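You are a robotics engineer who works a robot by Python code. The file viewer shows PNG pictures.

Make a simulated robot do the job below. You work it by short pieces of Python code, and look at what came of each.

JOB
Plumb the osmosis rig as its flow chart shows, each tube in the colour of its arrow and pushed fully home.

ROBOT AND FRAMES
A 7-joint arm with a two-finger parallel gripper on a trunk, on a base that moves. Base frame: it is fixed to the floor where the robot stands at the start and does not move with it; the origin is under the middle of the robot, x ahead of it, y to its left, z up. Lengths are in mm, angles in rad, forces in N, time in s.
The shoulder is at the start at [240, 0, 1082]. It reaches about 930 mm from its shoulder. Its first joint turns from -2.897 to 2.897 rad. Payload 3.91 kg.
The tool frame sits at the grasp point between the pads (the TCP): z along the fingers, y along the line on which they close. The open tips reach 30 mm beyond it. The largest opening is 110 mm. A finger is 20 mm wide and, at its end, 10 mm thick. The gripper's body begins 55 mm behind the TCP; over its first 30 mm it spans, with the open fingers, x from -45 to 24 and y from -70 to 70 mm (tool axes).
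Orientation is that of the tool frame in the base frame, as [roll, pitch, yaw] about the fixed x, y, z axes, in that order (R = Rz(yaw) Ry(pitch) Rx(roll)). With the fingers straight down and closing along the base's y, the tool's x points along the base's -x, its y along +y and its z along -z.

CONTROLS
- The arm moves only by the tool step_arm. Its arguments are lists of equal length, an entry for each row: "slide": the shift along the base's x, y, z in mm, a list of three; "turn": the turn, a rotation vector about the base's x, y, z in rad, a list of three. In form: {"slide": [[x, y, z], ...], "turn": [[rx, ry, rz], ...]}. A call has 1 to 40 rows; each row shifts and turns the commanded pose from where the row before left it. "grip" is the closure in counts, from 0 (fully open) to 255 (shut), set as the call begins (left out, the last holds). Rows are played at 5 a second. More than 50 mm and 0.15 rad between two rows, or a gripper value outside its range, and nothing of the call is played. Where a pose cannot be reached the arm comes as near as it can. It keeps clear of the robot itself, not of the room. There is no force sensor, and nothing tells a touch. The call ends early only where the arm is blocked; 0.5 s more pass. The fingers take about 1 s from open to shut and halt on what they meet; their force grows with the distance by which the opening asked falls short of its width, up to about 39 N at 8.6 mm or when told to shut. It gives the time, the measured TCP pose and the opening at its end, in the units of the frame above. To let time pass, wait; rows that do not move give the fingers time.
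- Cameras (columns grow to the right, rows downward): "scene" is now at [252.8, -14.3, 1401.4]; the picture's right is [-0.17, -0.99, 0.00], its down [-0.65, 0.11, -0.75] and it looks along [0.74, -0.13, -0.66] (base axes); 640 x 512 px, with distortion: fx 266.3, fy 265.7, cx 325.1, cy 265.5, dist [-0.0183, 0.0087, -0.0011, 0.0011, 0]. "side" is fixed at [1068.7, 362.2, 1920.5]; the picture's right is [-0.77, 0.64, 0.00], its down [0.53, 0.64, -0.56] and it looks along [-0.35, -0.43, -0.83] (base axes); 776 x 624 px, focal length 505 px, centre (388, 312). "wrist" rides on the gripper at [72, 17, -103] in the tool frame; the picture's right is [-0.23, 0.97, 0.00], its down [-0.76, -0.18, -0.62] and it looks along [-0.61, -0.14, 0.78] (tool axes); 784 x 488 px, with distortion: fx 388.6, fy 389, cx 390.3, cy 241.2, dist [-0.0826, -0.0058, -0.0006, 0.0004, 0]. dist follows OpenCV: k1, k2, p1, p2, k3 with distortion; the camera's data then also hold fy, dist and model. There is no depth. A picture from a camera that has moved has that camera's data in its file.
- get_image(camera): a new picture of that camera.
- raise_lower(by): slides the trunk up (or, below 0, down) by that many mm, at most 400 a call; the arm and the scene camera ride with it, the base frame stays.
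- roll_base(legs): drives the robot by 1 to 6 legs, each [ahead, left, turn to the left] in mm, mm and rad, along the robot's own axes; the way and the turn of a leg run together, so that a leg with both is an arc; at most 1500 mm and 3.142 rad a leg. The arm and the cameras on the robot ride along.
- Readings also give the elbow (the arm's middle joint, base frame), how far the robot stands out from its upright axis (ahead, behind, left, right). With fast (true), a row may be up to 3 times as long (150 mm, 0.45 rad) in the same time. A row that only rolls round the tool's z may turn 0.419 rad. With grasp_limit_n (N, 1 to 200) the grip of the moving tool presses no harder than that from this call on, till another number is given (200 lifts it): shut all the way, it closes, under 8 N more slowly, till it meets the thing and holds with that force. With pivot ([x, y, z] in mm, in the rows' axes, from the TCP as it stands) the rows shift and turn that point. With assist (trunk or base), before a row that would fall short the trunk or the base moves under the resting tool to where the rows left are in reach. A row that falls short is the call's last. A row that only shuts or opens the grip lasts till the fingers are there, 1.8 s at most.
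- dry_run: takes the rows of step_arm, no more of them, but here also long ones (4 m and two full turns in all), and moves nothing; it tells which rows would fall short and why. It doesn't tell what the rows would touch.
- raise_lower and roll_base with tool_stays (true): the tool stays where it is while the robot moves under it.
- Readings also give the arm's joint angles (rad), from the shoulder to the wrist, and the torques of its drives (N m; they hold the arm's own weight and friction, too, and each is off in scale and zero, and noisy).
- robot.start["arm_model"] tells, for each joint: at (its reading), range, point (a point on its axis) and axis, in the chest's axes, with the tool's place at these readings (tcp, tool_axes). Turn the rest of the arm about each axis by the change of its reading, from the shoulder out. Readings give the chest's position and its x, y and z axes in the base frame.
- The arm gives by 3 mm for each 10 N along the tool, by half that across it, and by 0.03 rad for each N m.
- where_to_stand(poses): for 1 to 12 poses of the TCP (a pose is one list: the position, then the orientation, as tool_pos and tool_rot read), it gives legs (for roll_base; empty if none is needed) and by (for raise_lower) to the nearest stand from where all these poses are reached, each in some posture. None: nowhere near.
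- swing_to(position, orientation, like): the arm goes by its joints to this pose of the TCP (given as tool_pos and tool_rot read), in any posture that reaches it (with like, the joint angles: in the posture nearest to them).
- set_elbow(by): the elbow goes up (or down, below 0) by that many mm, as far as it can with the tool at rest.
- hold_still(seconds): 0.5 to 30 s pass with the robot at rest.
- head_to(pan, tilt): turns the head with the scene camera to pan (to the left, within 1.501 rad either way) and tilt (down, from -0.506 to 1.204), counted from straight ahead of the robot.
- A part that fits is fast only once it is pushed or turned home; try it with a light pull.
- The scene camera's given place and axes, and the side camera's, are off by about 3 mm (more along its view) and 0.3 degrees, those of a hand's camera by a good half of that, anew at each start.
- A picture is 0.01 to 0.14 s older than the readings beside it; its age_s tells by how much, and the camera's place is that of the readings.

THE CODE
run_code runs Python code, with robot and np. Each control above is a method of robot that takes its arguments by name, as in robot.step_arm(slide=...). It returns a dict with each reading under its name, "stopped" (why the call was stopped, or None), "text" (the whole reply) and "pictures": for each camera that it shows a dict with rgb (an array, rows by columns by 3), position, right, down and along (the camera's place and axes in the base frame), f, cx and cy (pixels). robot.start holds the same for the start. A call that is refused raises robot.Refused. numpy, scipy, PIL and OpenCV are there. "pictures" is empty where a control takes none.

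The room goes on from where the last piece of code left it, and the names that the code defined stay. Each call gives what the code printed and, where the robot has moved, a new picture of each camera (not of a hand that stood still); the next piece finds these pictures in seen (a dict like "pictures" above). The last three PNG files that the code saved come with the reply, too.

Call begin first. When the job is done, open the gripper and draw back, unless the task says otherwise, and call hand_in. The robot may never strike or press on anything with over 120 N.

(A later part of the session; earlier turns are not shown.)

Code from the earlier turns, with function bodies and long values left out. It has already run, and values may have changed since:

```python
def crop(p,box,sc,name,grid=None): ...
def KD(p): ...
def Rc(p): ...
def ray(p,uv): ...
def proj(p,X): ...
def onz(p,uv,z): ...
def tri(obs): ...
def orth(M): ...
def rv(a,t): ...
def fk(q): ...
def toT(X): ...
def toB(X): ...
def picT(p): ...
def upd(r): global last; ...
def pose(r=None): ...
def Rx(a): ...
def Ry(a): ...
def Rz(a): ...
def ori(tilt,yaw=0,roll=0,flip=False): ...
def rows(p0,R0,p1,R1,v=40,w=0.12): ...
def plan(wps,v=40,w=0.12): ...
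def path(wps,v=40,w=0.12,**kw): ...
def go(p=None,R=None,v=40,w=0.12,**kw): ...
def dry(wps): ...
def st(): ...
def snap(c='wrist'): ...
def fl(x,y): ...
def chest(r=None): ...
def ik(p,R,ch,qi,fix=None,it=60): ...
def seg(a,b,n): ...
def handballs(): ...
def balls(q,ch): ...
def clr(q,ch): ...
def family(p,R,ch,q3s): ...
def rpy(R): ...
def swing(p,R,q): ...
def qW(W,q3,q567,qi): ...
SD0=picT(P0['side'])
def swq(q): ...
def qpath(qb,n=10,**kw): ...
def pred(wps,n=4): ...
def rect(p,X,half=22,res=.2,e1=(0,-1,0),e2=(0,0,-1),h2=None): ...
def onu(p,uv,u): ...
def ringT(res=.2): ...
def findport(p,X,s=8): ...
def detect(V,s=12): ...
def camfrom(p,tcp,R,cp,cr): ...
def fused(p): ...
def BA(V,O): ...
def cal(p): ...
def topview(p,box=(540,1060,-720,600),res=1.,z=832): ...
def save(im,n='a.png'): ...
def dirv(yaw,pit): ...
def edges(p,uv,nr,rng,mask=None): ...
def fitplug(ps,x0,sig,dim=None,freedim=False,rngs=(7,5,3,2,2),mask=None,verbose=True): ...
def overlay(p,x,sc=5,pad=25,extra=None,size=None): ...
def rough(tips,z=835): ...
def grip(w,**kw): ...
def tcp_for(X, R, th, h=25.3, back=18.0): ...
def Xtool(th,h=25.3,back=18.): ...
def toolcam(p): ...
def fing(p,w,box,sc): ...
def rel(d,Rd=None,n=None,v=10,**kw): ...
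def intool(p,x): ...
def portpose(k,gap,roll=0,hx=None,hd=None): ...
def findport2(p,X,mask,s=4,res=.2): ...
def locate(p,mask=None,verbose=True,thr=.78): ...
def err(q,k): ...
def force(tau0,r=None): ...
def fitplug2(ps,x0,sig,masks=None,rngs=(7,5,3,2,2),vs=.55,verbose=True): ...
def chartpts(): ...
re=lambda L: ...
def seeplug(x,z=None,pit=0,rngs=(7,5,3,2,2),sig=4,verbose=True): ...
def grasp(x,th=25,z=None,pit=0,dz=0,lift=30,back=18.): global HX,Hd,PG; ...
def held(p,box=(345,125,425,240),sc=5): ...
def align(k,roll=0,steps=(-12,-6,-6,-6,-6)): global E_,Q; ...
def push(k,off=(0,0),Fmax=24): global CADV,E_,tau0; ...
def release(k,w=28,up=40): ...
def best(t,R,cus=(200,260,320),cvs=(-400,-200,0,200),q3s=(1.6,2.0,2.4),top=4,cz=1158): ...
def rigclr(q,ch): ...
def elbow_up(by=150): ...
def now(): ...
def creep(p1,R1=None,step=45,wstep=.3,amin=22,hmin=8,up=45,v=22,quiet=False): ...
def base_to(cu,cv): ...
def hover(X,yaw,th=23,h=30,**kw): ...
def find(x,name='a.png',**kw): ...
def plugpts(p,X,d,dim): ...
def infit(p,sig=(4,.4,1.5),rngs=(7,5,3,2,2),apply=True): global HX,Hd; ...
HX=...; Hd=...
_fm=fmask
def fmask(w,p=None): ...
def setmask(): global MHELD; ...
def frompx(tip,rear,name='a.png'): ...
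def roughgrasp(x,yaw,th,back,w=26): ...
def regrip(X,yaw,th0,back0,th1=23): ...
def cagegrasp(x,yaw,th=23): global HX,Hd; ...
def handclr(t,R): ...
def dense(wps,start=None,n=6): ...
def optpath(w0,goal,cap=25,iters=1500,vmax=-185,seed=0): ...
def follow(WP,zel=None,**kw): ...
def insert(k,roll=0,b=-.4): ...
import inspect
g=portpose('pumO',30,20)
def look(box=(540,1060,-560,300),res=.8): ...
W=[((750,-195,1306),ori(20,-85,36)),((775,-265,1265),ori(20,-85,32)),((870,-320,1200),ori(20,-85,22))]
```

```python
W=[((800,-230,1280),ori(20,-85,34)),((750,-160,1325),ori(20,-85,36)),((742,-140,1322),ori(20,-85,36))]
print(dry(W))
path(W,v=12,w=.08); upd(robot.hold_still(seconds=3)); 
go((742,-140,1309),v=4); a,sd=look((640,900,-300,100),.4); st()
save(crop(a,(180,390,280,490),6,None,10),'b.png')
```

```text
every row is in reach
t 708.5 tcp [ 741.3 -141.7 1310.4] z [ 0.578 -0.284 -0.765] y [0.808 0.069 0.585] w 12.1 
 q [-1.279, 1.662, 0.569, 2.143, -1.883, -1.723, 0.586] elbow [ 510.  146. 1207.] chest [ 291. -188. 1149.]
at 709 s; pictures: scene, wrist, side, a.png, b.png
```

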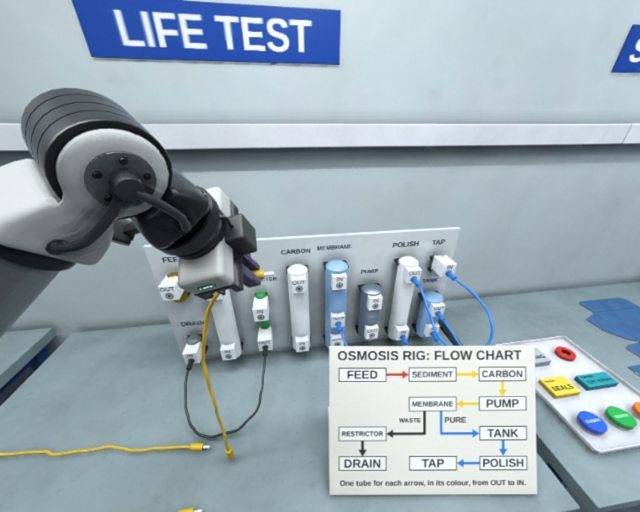

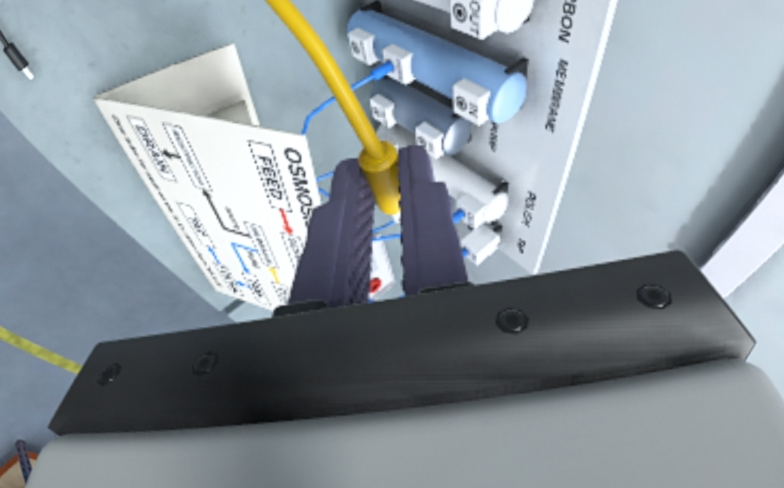

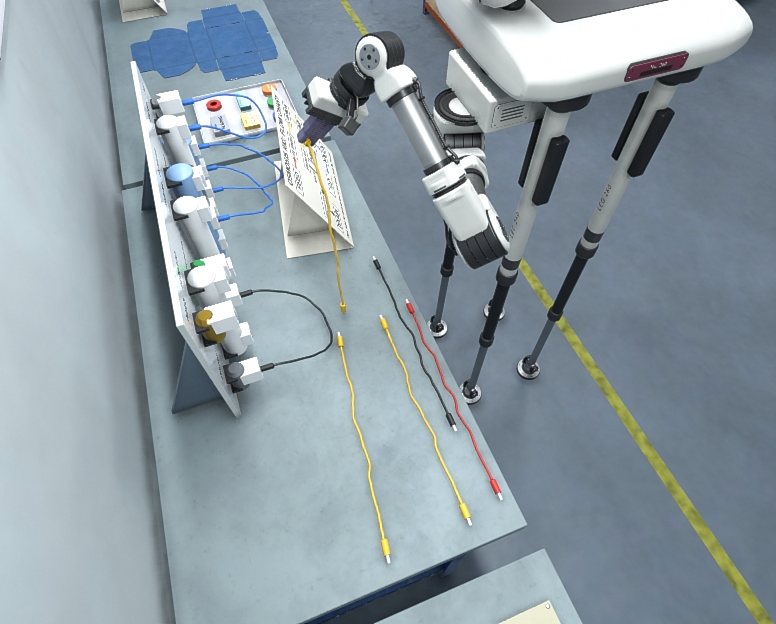

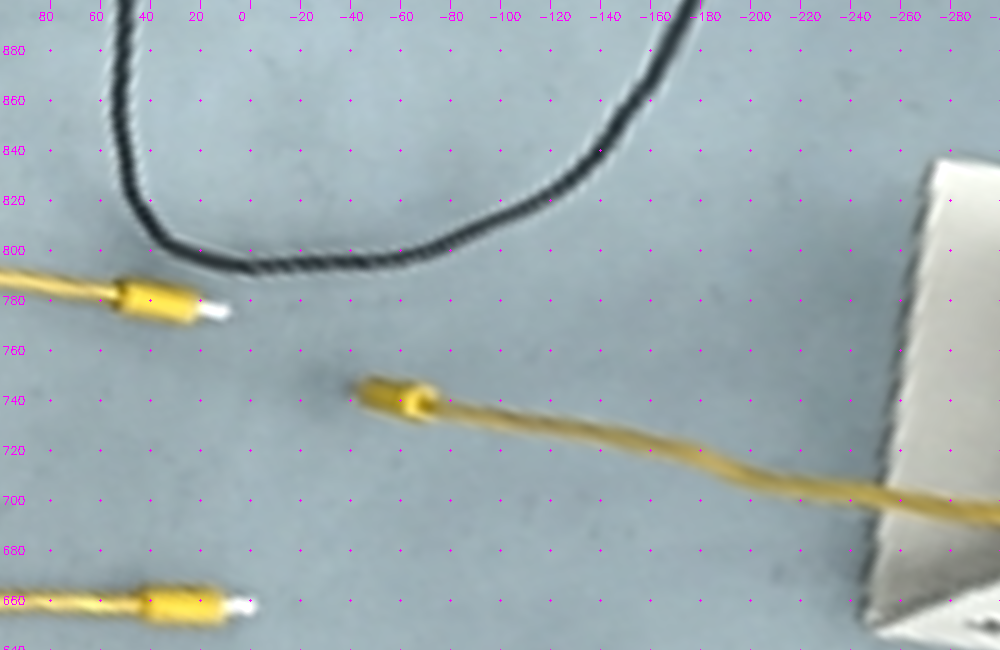

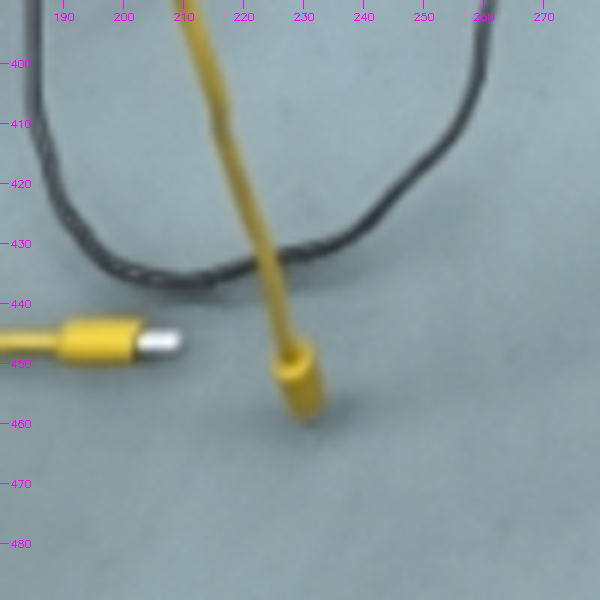

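```python
print(tri([(a,(230.5,457)),(sd,tuple(proj(sd,[743,-46,827])))]))
path([((744,-190,1307),ori(20,-85,36)),((750,-250,1296),ori(20,-85,35))],v=9,w=.08)
a,sd=look((640,900,-300,100),.4); st()
save(crop(a,(180,390,280,490),6,None,10),'b.png')
```

```text
(array([745.724, -39.059, 838.932]), [array([-0.4,  0.7]), array([-0.5, -0.2])])
t 714.5 tcp [ 750.8 -249.  1295.2] z [ 0.572 -0.295 -0.765] y [0.811 0.067 0.581] w 12.1 
 q [-1.112, 1.806, 0.684, 2.213, -1.826, -1.59, 0.323] elbow [ 563.  113. 1265.] chest [ 292. -188. 1153.]
at 715 s; pictures: scene, wrist, side, a.png, b.png
```

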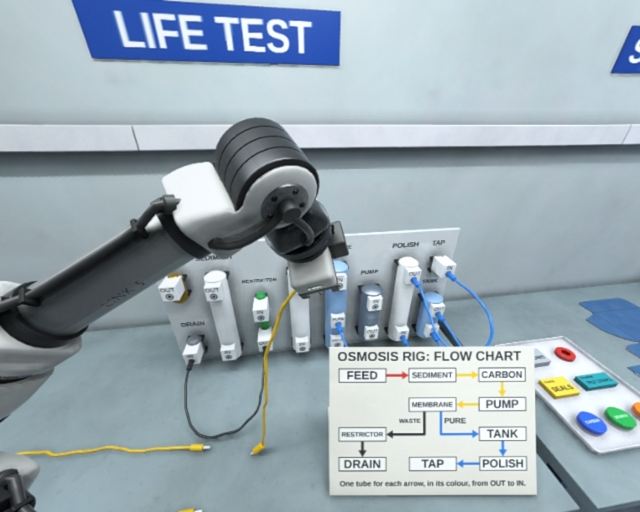

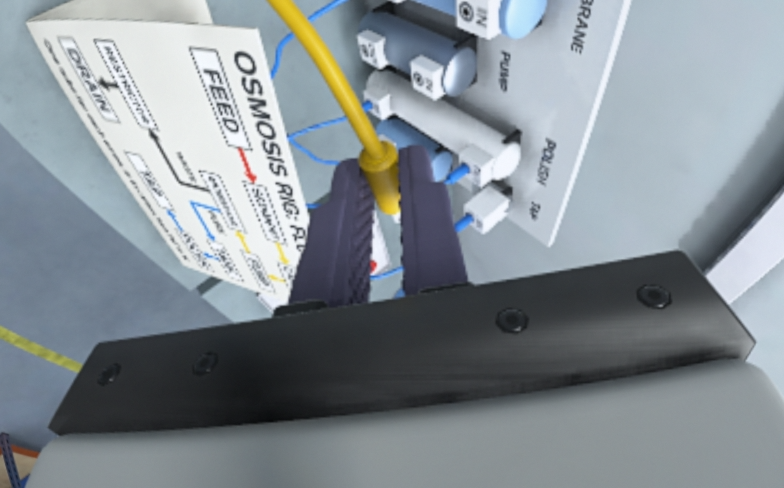

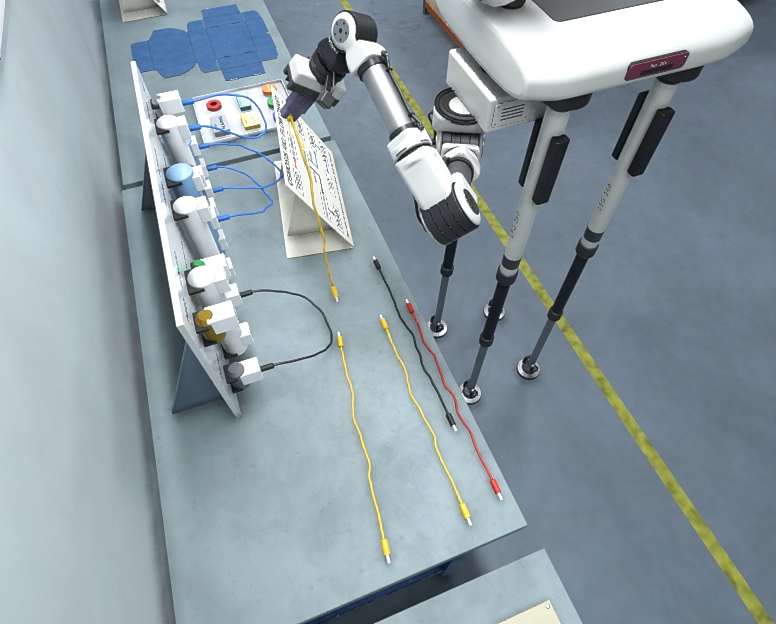

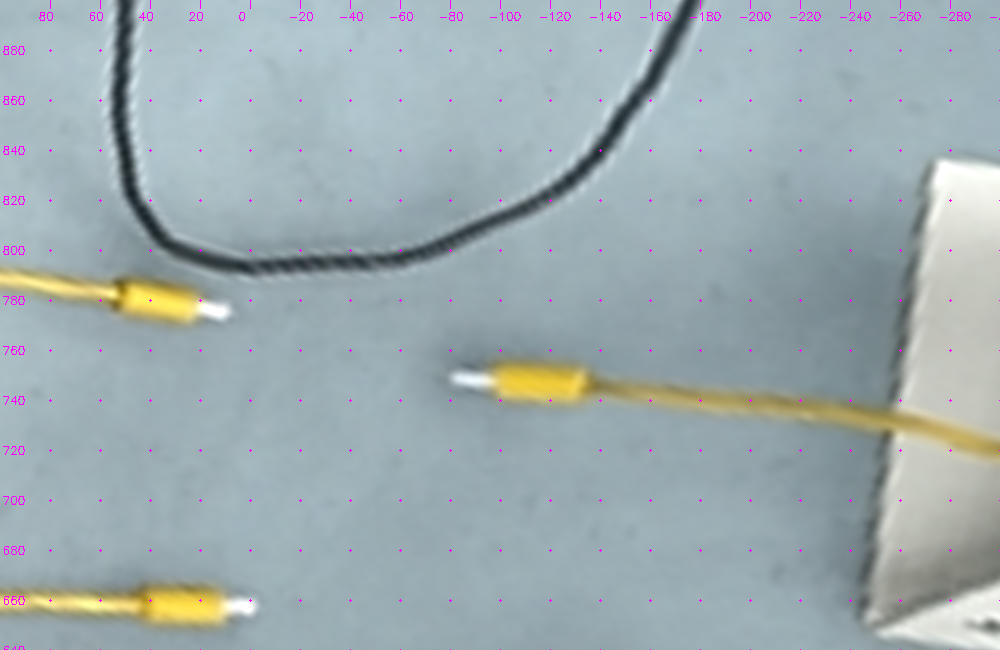

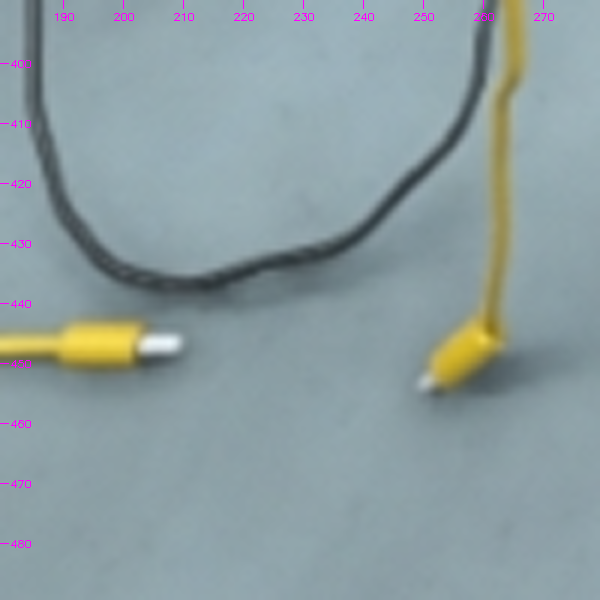

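```python
path([((775,-275,1262),ori(20,-85,32)),((870,-320,1190),ori(20,-85,22))],v=12,w=.08)
a,sd=look(); st(); print(now())
g=portpose('pumO',30,20)
WP=optpath([[890,-380,1120,15,-75,15],[895,-430,1060,12,-45,15],[915,-440,1000,12,-15,18]],g)
pred(WP)
```

```text
t 720.8 tcp [ 870.4 -320.2 1190.6] z [ 0.376 -0.311 -0.873] y [0.926 0.084 0.369] w 12.1 
 q [-0.824, 1.763, 1.105, 1.95, -1.682, -1.475, 0.346] elbow [ 652.   50. 1234.] chest [ 292. -188. 1152.]
[224.829 119.489 147.915]
[[ 890. -380. 1120.   15.  -75.   15.]
 [ 895. -429. 1060.   12.  -44.   15.]
 [ 908. -439. 1020.   -4.   -2.   20.]] [102.  95.  84.  75.  66.  57.  42.  41.  41.  41.  37.  34.  30.  27.  25.  28.  31.  34.  24.  18.]
pred [ 890. -380. 1120.] [-0.52  1.52  1.1   1.86 -1.39 -1.76  0.09] [119.  66.]
pred [ 895. -429. 1060.] [-0.27  1.38  1.13  1.76 -1.08 -1.99 -0.45] [20. 44.]
pred [ 908. -439. 1020.] [-0.09  1.63  1.49  1.28 -1.52 -2.01 -1.14] [24. 43.]
pred [ 928. -442.  943.] [-0.18  1.41  1.49  1.58 -0.93 -1.89 -1.22] [-39.  18.]
at 721 s; pictures: scene, wrist, side, a.png
```

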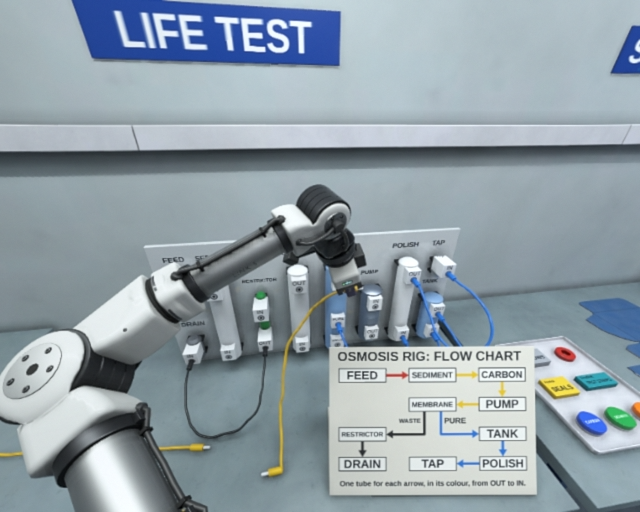

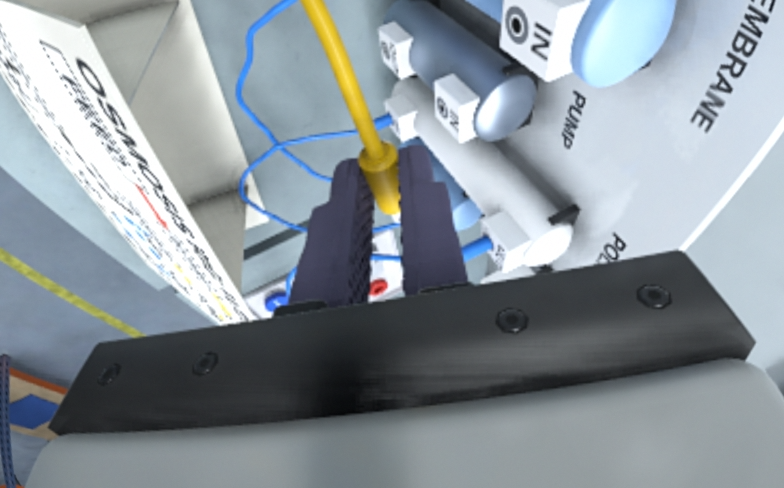

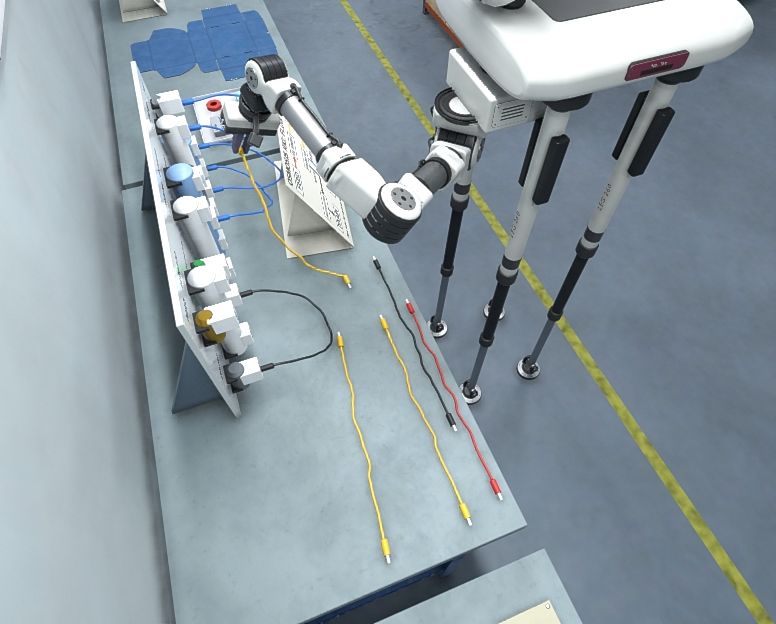

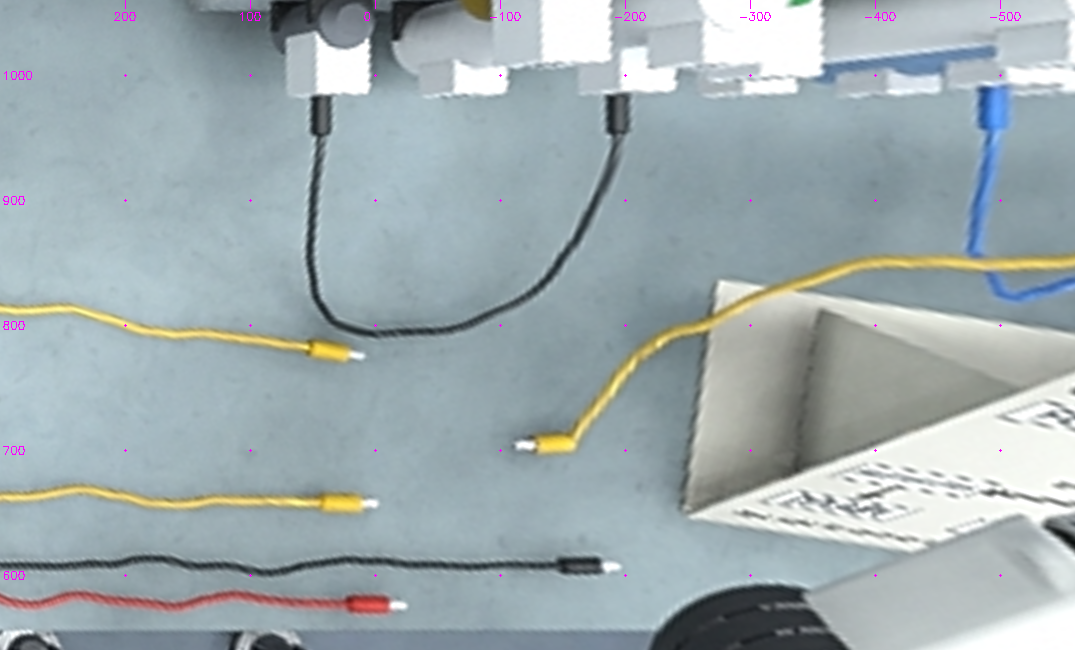

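```python
elbow_up(200); st()
ok=True
for t,R in WP[:3]:
    ok=creep(t,R,v=16)
    if not ok: break
a,sd=look(); st()
```

```text
t 724.6 tcp [ 870.8 -319.6 1191.4] z [ 0.376 -0.311 -0.873] y [0.926 0.084 0.369] w 12.1 
 q [-0.981, 2.159, 1.333, 1.95, -2.009, -1.07, 0.464] elbow [ 583.   38. 1359.] chest [ 291. -188. 1152.]
   [ 878. -340. 1167.] [207.  99. 136.] [-0.862, 2.084, 1.365, 1.93, -1.894, -1.155, 0.309]
   [ 882. -358. 1143.] [187.  79. 125.] [-0.749, 1.984, 1.377, 1.904, -1.777, -1.265, 0.176]
   [ 891. -384. 1119.] [170.  65. 113.] [-0.635, 1.909, 1.407, 1.852, -1.696, -1.353, 0.07]
   [ 892. -405. 1090.] [145.  48.  36.] [-0.518, 1.874, 1.461, 1.827, -1.58, -1.438, -0.265]
   [ 896. -430. 1061.] [119.  46.  35.] [-0.379, 1.881, 1.567, 1.752, -1.543, -1.496, -0.586]
   [ 899. -433. 1048.] [121.  43.  31.] [-0.278, 1.885, 1.632, 1.618, -1.618, -1.609, -0.778]
   [ 905. -435. 1035.] [107.  44.  25.] [-0.176, 1.852, 1.682, 1.457, -1.677, -1.73, -0.958]
   [ 906. -440. 1019.] [88. 51. 14.] [-0.08, 1.81, 1.737, 1.278, -1.758, -1.829, -1.129]
t 732.6 tcp [ 905.9 -439.6 1018.9] z [-0.054  0.343 -0.938] y [0.037 0.939 0.342] w 12.1 
 q [-0.08, 1.81, 1.737, 1.278, -1.758, -1.829, -1.129] elbow [ 744. -191. 1230.] chest [ 290. -188. 1152.]
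at 733 s; pictures: scene, wrist, side, a.png
```

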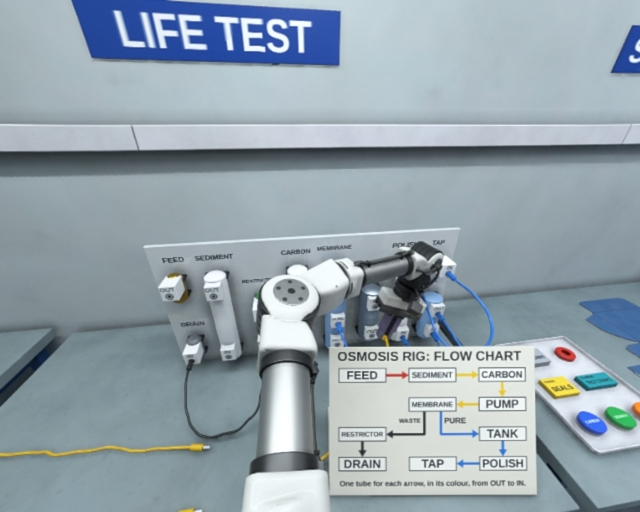

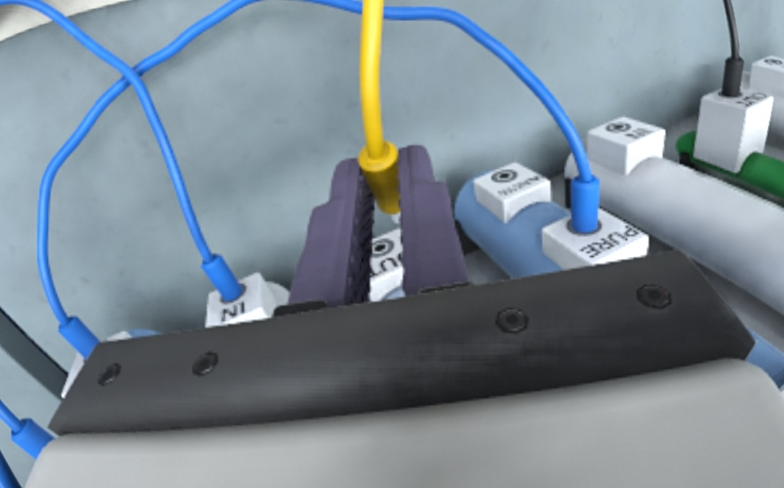

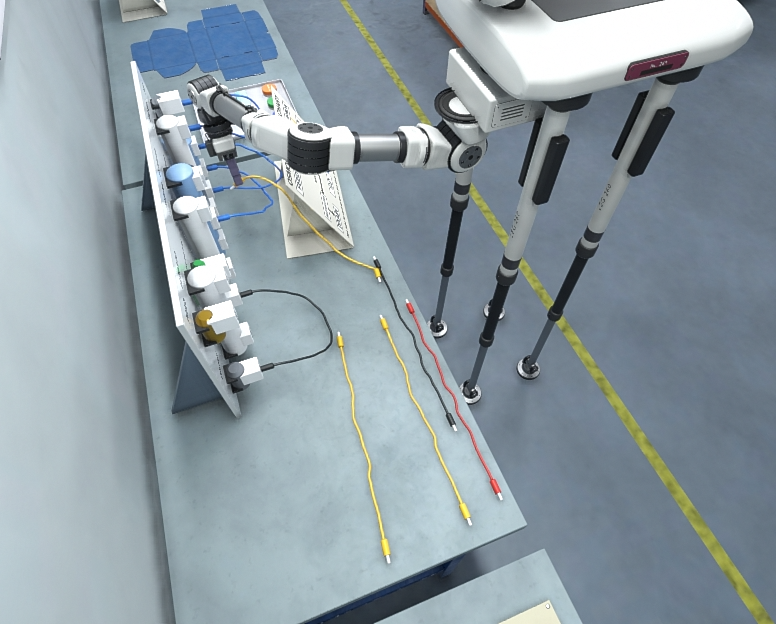

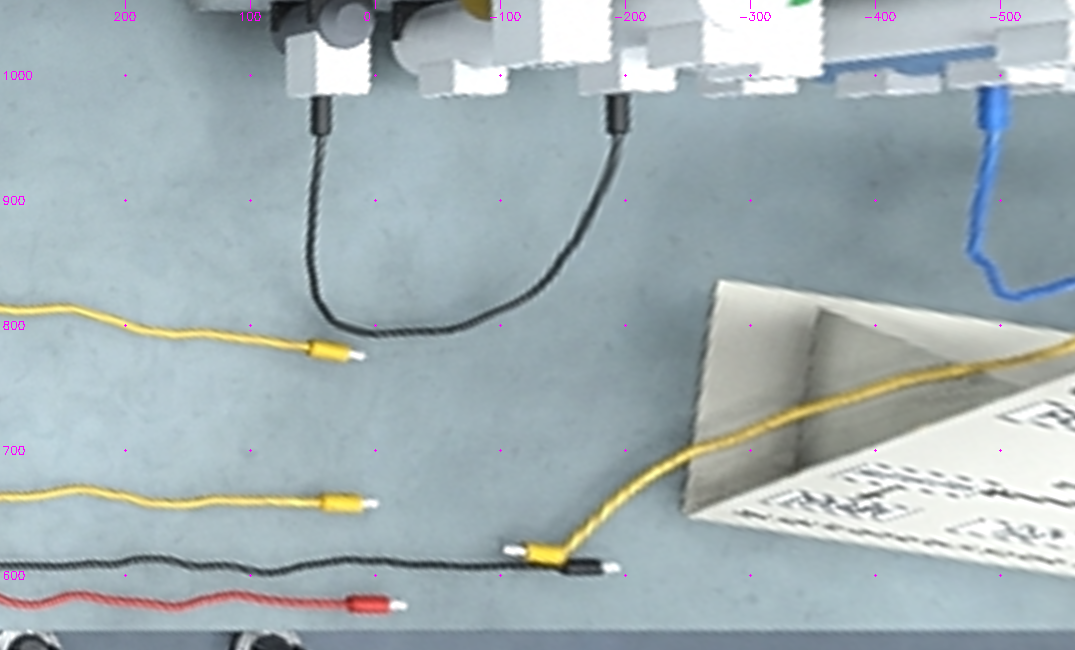

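```python
ok=creep(*g,v=12,step=30)
a,sd=look(); st(); print(now())
q=locate(cal(snap()),verbose=True); print(err(q,'pumO'))
```

```text
[ 913. -442.  993.] [82. 32. 27.] [-0.112, 1.808, 1.777, 1.4, -1.635, -1.705, -1.201]
   [ 920. -440.  968.] [67. 33. 30.] [-0.127, 1.799, 1.82, 1.491, -1.497, -1.616, -1.274]
   [ 929. -442.  943.] [38. 19. 34.] [-0.012, 2.014, 2.173, 1.567, -1.593, -1.286, -1.405]
t 736.7 tcp [ 928.8 -441.8  943.2] z [ 0.386  0.318 -0.866] y [-0.004  0.939  0.343] w 12.1 
 q [-0.012, 2.014, 2.173, 1.567, -1.593, -1.286, -1.405] elbow [ 726. -213. 1290.] chest [ 291. -187. 1153.]
[38.448 19.044 34.13 ]
 loc [('pumO', np.float64(0.99), np.float64(0.3), [0.2, 0.6]), ('memW', np.float64(0.96), np.float64(1.0), [0.4, 0.8]), ('carI', np.float64(0.78), np.float64(1.0), [1.0, 0.8])] corr [ 0.4 -0.1 -0.9 -1.1  0.1 -0.6] res 0.6
(array([-13.539,  -0.346,  -0.986]), array([0.147, 0.063]))
at 737 s; pictures: scene, wrist, side, a.png
```

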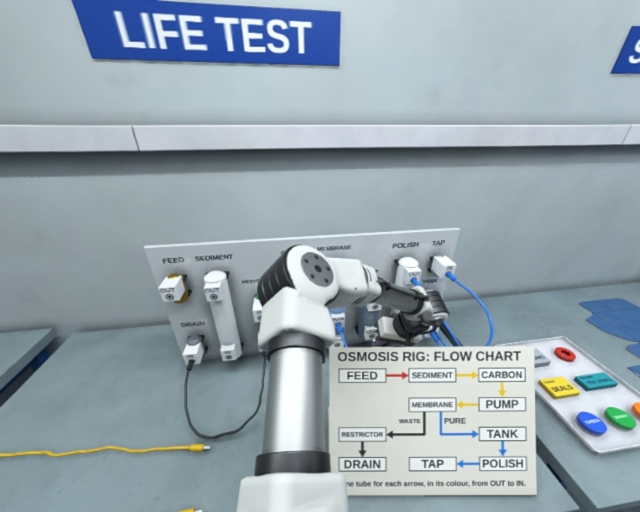

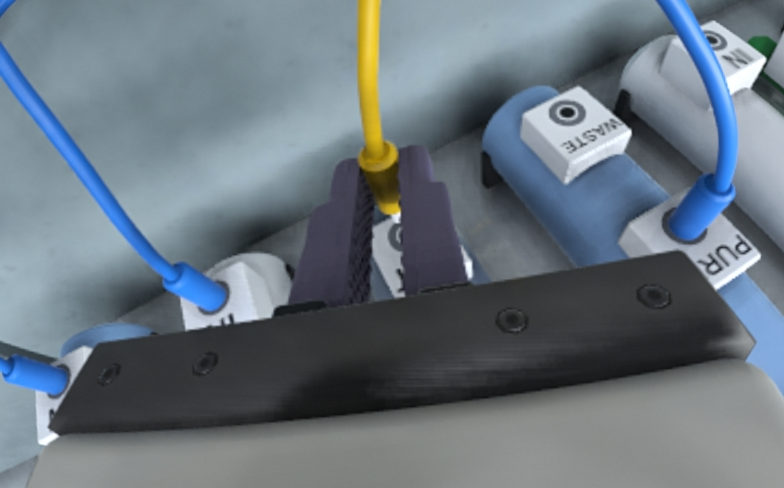

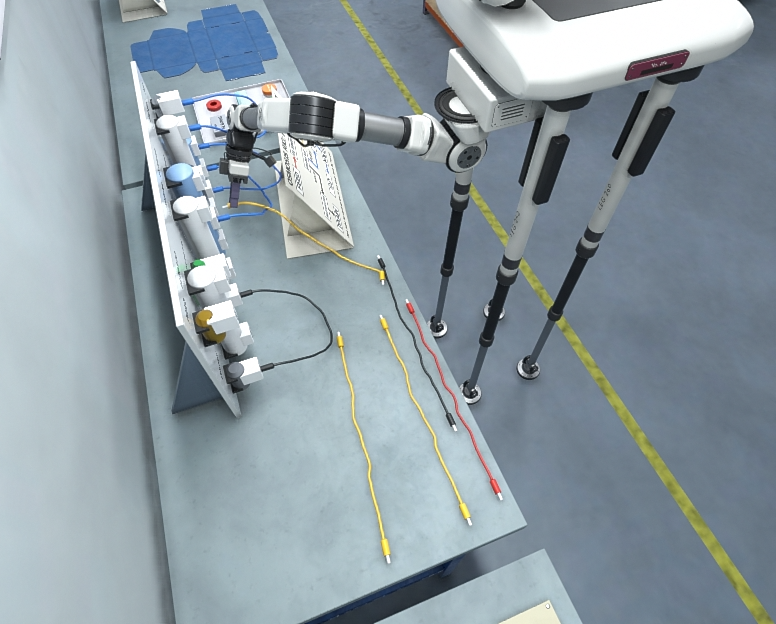

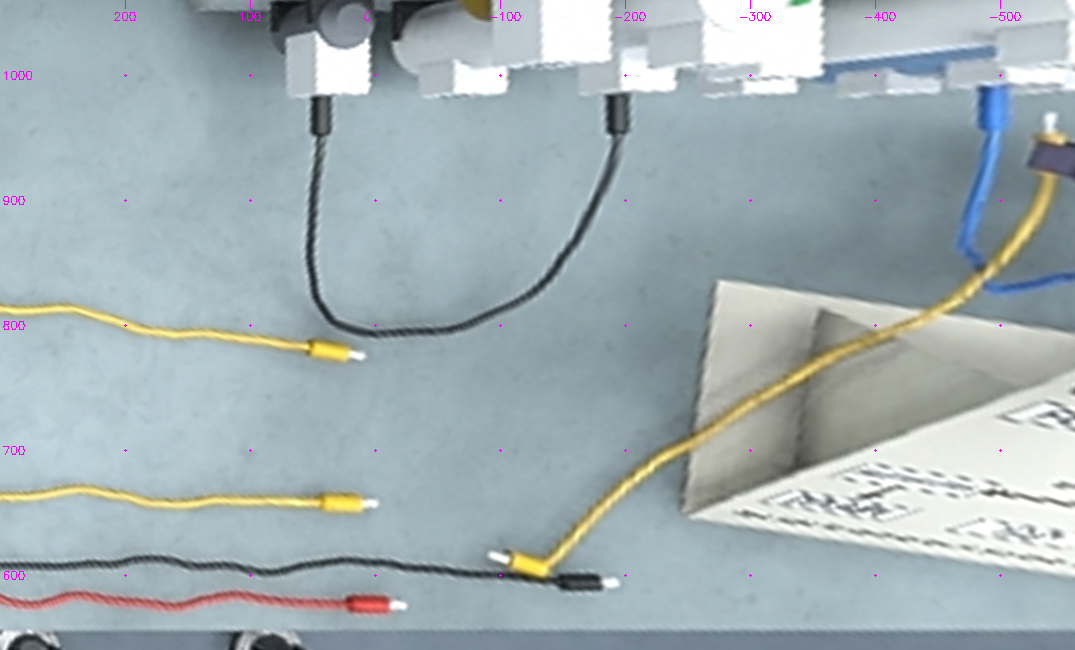

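```python
print(insert('pumO',20)); st()
```

```text
Traceback (most recent call last):
  File "code92", line 5, in insert
    setmask();align(k,roll);print(now())
    ~~~~~~~^^
  File "code80", line 9, in setmask
    M=np.zeros_like(MBASE);uv,_,T=plugpts(toolcam(W[0]),HX,Hd,DIM)
                                          ~~~~~~~^^^^^^
  File "code26", line 3, in toolcam
    q=camfrom(p,np.zeros(3),np.eye(3),CP,CR);return q
  File "code21", line 31, in camfrom
    q=dict(p);q['position']=tcp+R@cp;M=R@cr;q['right'],q['down'],q['along']=M.T;return q
ValueError: dictionary update sequence element #0 has length 3; 2 is required
at 737 s; pictures: scene, wrist, side
```

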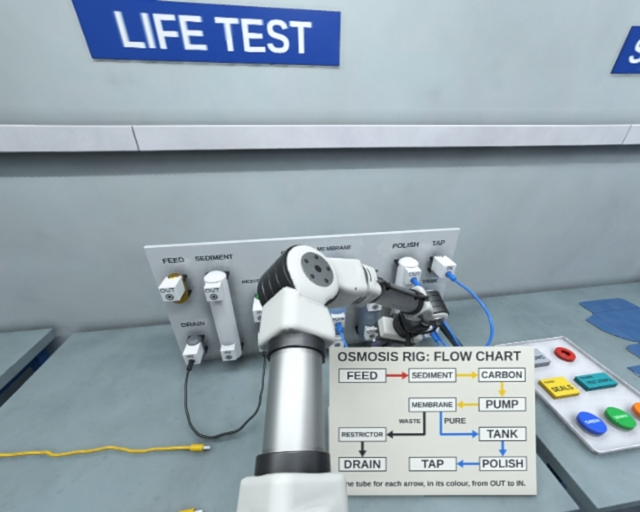

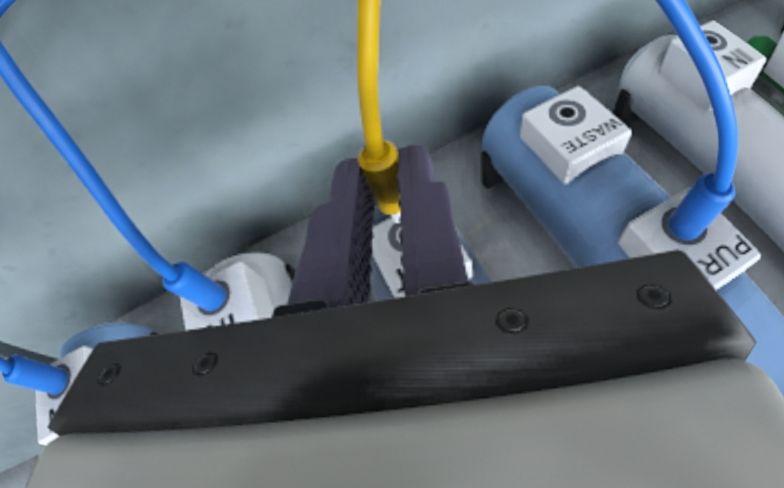

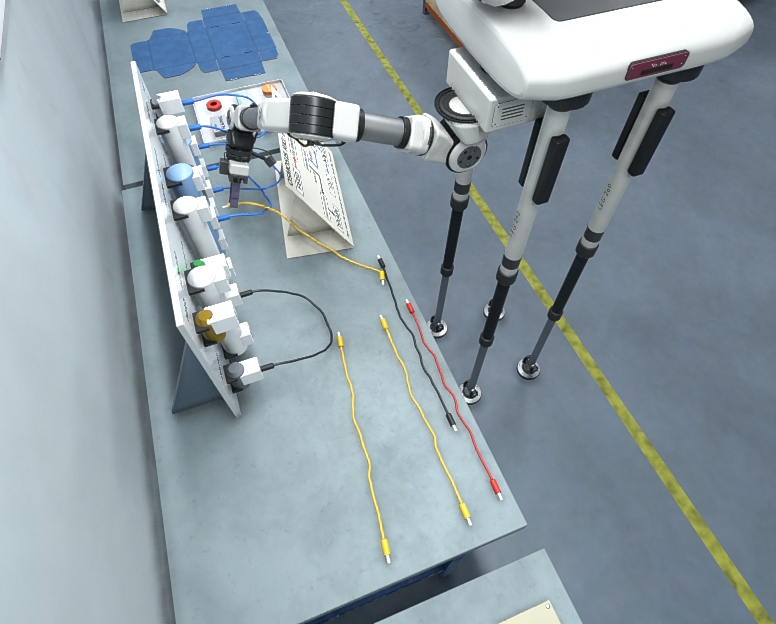

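```python
import types,dis
used={}
def gl(code,s):
    for i in dis.get_instructions(code):
        if i.opname=='LOAD_GLOBAL': s.add(i.argval)
    for c in code.co_consts:
        if isinstance(c,types.CodeType): gl(c,s)
G_=globals()
for n_,f_ in list(G_.items()):
    if isinstance(f_,types.FunctionType) and f_.__globals__ is G_:
        s_=set();gl(f_.__code__,s_)
        for x_ in s_:
            if x_ in G_ and not callable(G_[x_]) and not isinstance(G_[x_],types.ModuleType): used.setdefault(x_,[]).append(n_)
print({k:v[:4] for k,v in used.items()})
W=[cal(snap())]
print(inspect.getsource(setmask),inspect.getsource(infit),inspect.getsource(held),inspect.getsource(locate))
setmask(); save(held(W[0],(345,125,435,270),6),'a.png')
```

```text
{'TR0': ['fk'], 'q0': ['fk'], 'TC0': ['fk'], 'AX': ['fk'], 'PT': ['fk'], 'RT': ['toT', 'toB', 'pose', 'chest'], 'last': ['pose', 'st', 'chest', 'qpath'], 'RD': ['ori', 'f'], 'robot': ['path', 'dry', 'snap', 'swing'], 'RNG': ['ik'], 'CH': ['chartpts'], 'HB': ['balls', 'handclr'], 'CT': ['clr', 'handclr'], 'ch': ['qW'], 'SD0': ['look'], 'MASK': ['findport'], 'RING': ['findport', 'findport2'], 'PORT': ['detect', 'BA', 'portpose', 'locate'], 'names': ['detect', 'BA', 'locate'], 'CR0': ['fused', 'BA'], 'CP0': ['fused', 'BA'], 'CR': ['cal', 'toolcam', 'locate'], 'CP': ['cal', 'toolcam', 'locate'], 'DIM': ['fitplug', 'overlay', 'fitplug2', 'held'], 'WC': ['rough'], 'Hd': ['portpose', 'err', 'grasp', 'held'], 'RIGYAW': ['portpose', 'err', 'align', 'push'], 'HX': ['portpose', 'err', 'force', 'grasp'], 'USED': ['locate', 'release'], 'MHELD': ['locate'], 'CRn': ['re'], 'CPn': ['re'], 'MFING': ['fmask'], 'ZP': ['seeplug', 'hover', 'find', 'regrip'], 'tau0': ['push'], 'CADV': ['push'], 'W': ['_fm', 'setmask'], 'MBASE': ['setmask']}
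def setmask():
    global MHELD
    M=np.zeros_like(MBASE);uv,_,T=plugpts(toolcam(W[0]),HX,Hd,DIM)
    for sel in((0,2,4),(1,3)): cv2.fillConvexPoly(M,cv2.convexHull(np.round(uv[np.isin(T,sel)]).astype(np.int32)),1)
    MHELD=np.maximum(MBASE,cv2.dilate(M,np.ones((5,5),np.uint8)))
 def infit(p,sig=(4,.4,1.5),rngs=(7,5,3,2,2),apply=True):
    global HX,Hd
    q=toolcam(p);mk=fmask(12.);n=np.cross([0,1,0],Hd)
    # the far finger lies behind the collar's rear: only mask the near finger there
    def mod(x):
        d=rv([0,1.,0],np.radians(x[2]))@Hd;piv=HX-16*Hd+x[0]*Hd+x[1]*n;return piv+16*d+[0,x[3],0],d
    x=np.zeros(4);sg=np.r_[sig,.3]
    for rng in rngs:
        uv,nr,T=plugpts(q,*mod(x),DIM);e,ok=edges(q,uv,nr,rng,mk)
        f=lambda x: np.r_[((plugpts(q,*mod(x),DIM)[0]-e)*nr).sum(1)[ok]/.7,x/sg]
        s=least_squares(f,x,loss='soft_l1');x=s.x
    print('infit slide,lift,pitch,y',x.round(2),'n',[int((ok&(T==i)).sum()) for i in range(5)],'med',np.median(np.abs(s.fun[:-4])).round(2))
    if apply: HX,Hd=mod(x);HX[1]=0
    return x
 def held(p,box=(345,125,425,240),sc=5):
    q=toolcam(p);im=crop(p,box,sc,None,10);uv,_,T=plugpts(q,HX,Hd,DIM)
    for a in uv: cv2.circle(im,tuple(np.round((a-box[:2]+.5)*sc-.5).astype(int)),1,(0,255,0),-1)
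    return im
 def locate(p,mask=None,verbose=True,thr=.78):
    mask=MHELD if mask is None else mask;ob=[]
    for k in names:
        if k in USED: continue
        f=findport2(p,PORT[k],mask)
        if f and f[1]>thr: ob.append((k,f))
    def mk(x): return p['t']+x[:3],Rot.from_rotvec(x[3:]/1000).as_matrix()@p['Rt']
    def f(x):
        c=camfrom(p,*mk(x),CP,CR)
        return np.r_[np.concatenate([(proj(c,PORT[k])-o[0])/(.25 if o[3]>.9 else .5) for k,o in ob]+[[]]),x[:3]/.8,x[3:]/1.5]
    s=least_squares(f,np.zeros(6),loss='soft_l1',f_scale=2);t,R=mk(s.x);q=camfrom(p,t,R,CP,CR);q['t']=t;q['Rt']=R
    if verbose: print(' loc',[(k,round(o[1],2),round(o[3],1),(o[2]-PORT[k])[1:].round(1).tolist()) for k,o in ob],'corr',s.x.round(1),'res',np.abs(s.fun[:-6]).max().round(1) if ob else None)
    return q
at 737 s; pictures: a.png
```

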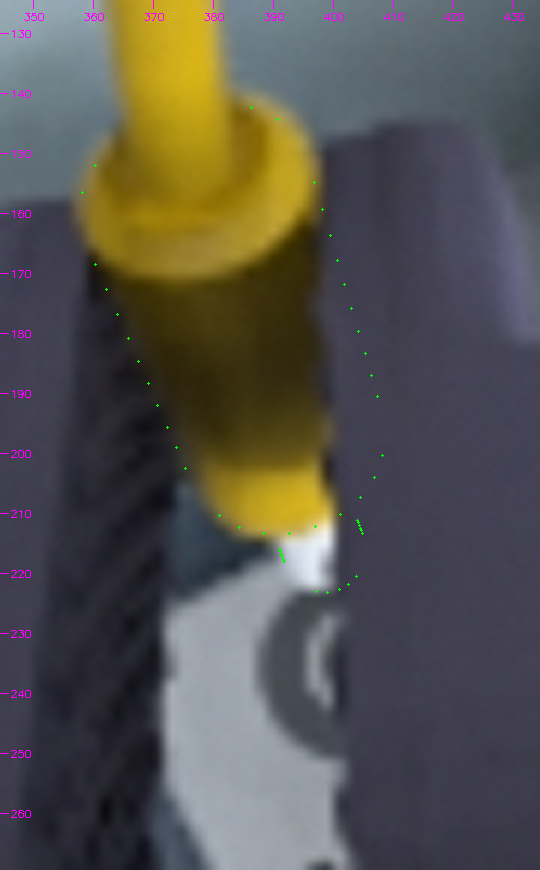

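```python
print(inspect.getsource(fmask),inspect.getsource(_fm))
print(insert('pumO',20)); st()
```

```text
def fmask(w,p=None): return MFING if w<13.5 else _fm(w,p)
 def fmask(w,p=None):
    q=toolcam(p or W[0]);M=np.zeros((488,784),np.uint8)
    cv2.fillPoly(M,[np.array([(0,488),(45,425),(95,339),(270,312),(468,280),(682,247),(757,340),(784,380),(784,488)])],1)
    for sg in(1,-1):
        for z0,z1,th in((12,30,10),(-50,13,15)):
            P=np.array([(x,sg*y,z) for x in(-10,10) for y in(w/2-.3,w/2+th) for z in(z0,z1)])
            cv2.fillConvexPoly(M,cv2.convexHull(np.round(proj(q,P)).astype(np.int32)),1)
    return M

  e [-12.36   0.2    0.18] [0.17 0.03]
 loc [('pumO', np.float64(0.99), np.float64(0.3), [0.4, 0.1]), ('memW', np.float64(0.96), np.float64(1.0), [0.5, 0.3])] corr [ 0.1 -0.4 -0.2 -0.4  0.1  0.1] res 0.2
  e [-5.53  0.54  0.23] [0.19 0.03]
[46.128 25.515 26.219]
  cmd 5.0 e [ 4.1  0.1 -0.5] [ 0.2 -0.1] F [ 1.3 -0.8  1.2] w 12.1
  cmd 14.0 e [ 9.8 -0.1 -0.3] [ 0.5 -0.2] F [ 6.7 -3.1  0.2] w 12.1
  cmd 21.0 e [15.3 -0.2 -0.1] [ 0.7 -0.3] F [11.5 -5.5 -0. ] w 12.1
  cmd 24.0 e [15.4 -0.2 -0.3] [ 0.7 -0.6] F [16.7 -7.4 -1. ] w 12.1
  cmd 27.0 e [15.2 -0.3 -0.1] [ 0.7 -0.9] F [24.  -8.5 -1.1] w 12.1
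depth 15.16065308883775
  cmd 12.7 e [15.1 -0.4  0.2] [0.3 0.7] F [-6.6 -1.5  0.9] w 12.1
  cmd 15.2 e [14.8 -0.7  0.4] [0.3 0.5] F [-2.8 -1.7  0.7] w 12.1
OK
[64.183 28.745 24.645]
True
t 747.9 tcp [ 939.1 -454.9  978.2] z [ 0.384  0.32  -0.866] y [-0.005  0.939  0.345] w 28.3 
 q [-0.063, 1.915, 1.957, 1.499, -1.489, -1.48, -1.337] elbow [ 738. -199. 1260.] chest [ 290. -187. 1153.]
at 748 s; pictures: scene, wrist, side, al.png, p.png, r.png
```

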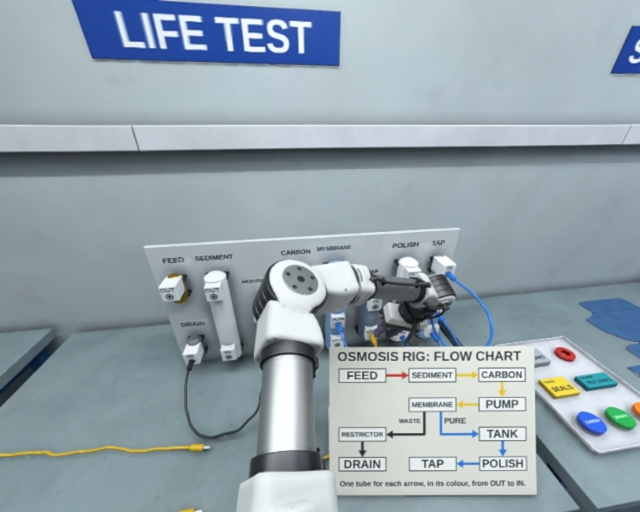

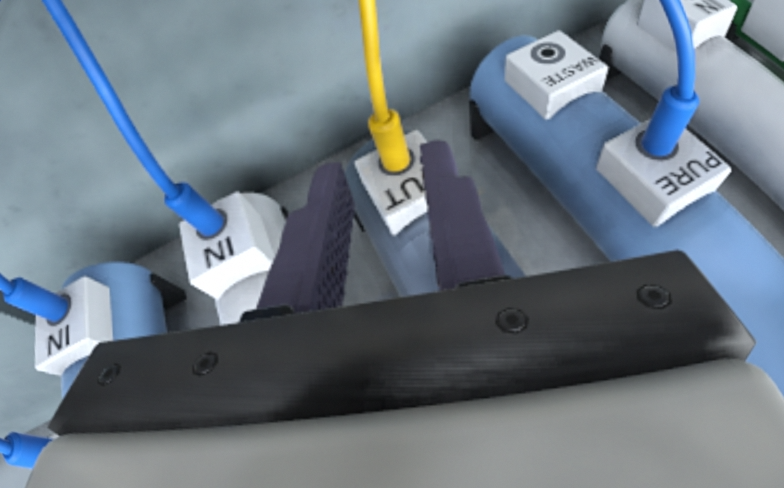

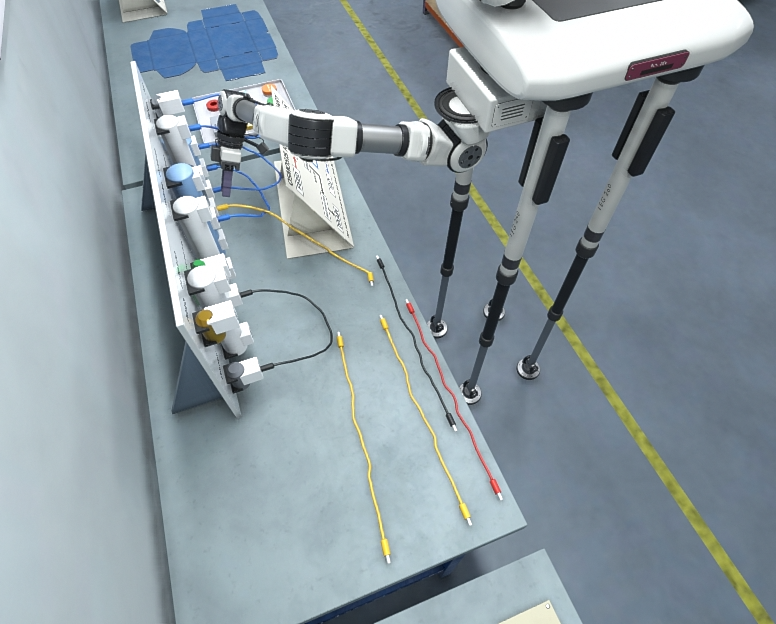

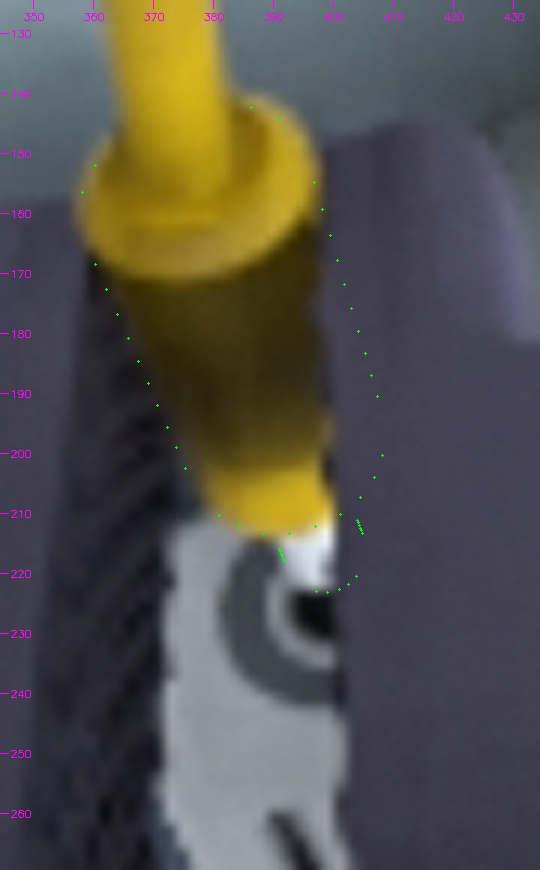

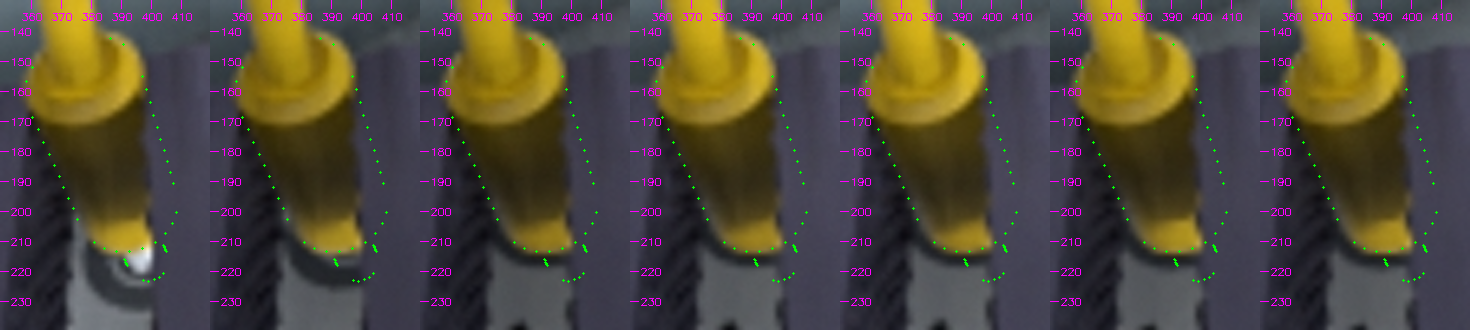

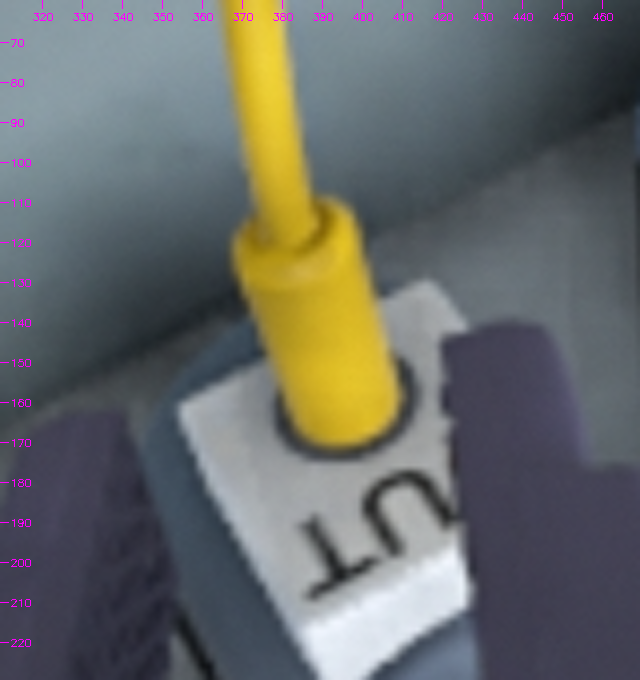

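```python
ok=creep((912,-445,1030),ori(8,0,14),v=16) and creep((900,-425,1130),ori(15,0,0),v=20) and creep((870,-380,1230),ori(20,10,0),v=25)
a,sd=look((540,900,-400,100),.5); st()
```

```text
[ 925. -450. 1003.] [96. 31. 27.] [-0.126, 1.892, 1.827, 1.487, -1.58, -1.56, -1.283]
   [ 911. -445. 1032.] [118.  39.  30.] [-0.166, 1.895, 1.744, 1.459, -1.703, -1.625, -1.223]
   [ 908. -438. 1065.] [141.  54.  37.] [-0.243, 1.929, 1.662, 1.527, -1.714, -1.6, -1.243]
   [ 904. -434. 1096.] [153.  73.  45.] [-0.318, 1.908, 1.531, 1.588, -1.672, -1.616, -1.267]
   [ 901. -424. 1130.] [175. 100. 126.] [-0.393, 1.925, 1.44, 1.639, -1.679, -1.593, -1.271]
   [ 890. -407. 1164.] [195. 128. 138.] [-0.429, 1.937, 1.353, 1.665, -1.674, -1.677, -1.323]
   [ 880. -395. 1196.] [221. 157. 153.] [-0.466, 1.979, 1.295, 1.684, -1.695, -1.719, -1.381]
   [ 872. -380. 1229.] [250. 186. 171.] [-0.501, 2.035, 1.25, 1.679, -1.731, -1.761, -1.415]
t 754.8 tcp [ 872.  -380.2 1229.3] z [ 0.333  0.058 -0.941] y [-0.175  0.985 -0.001] w 28.3 
 q [-0.501, 2.035, 1.25, 1.679, -1.731, -1.761, -1.415] elbow [ 686.  -66. 1324.] chest [ 292. -186. 1152.]
at 755 s; pictures: scene, wrist, side, a.png
```

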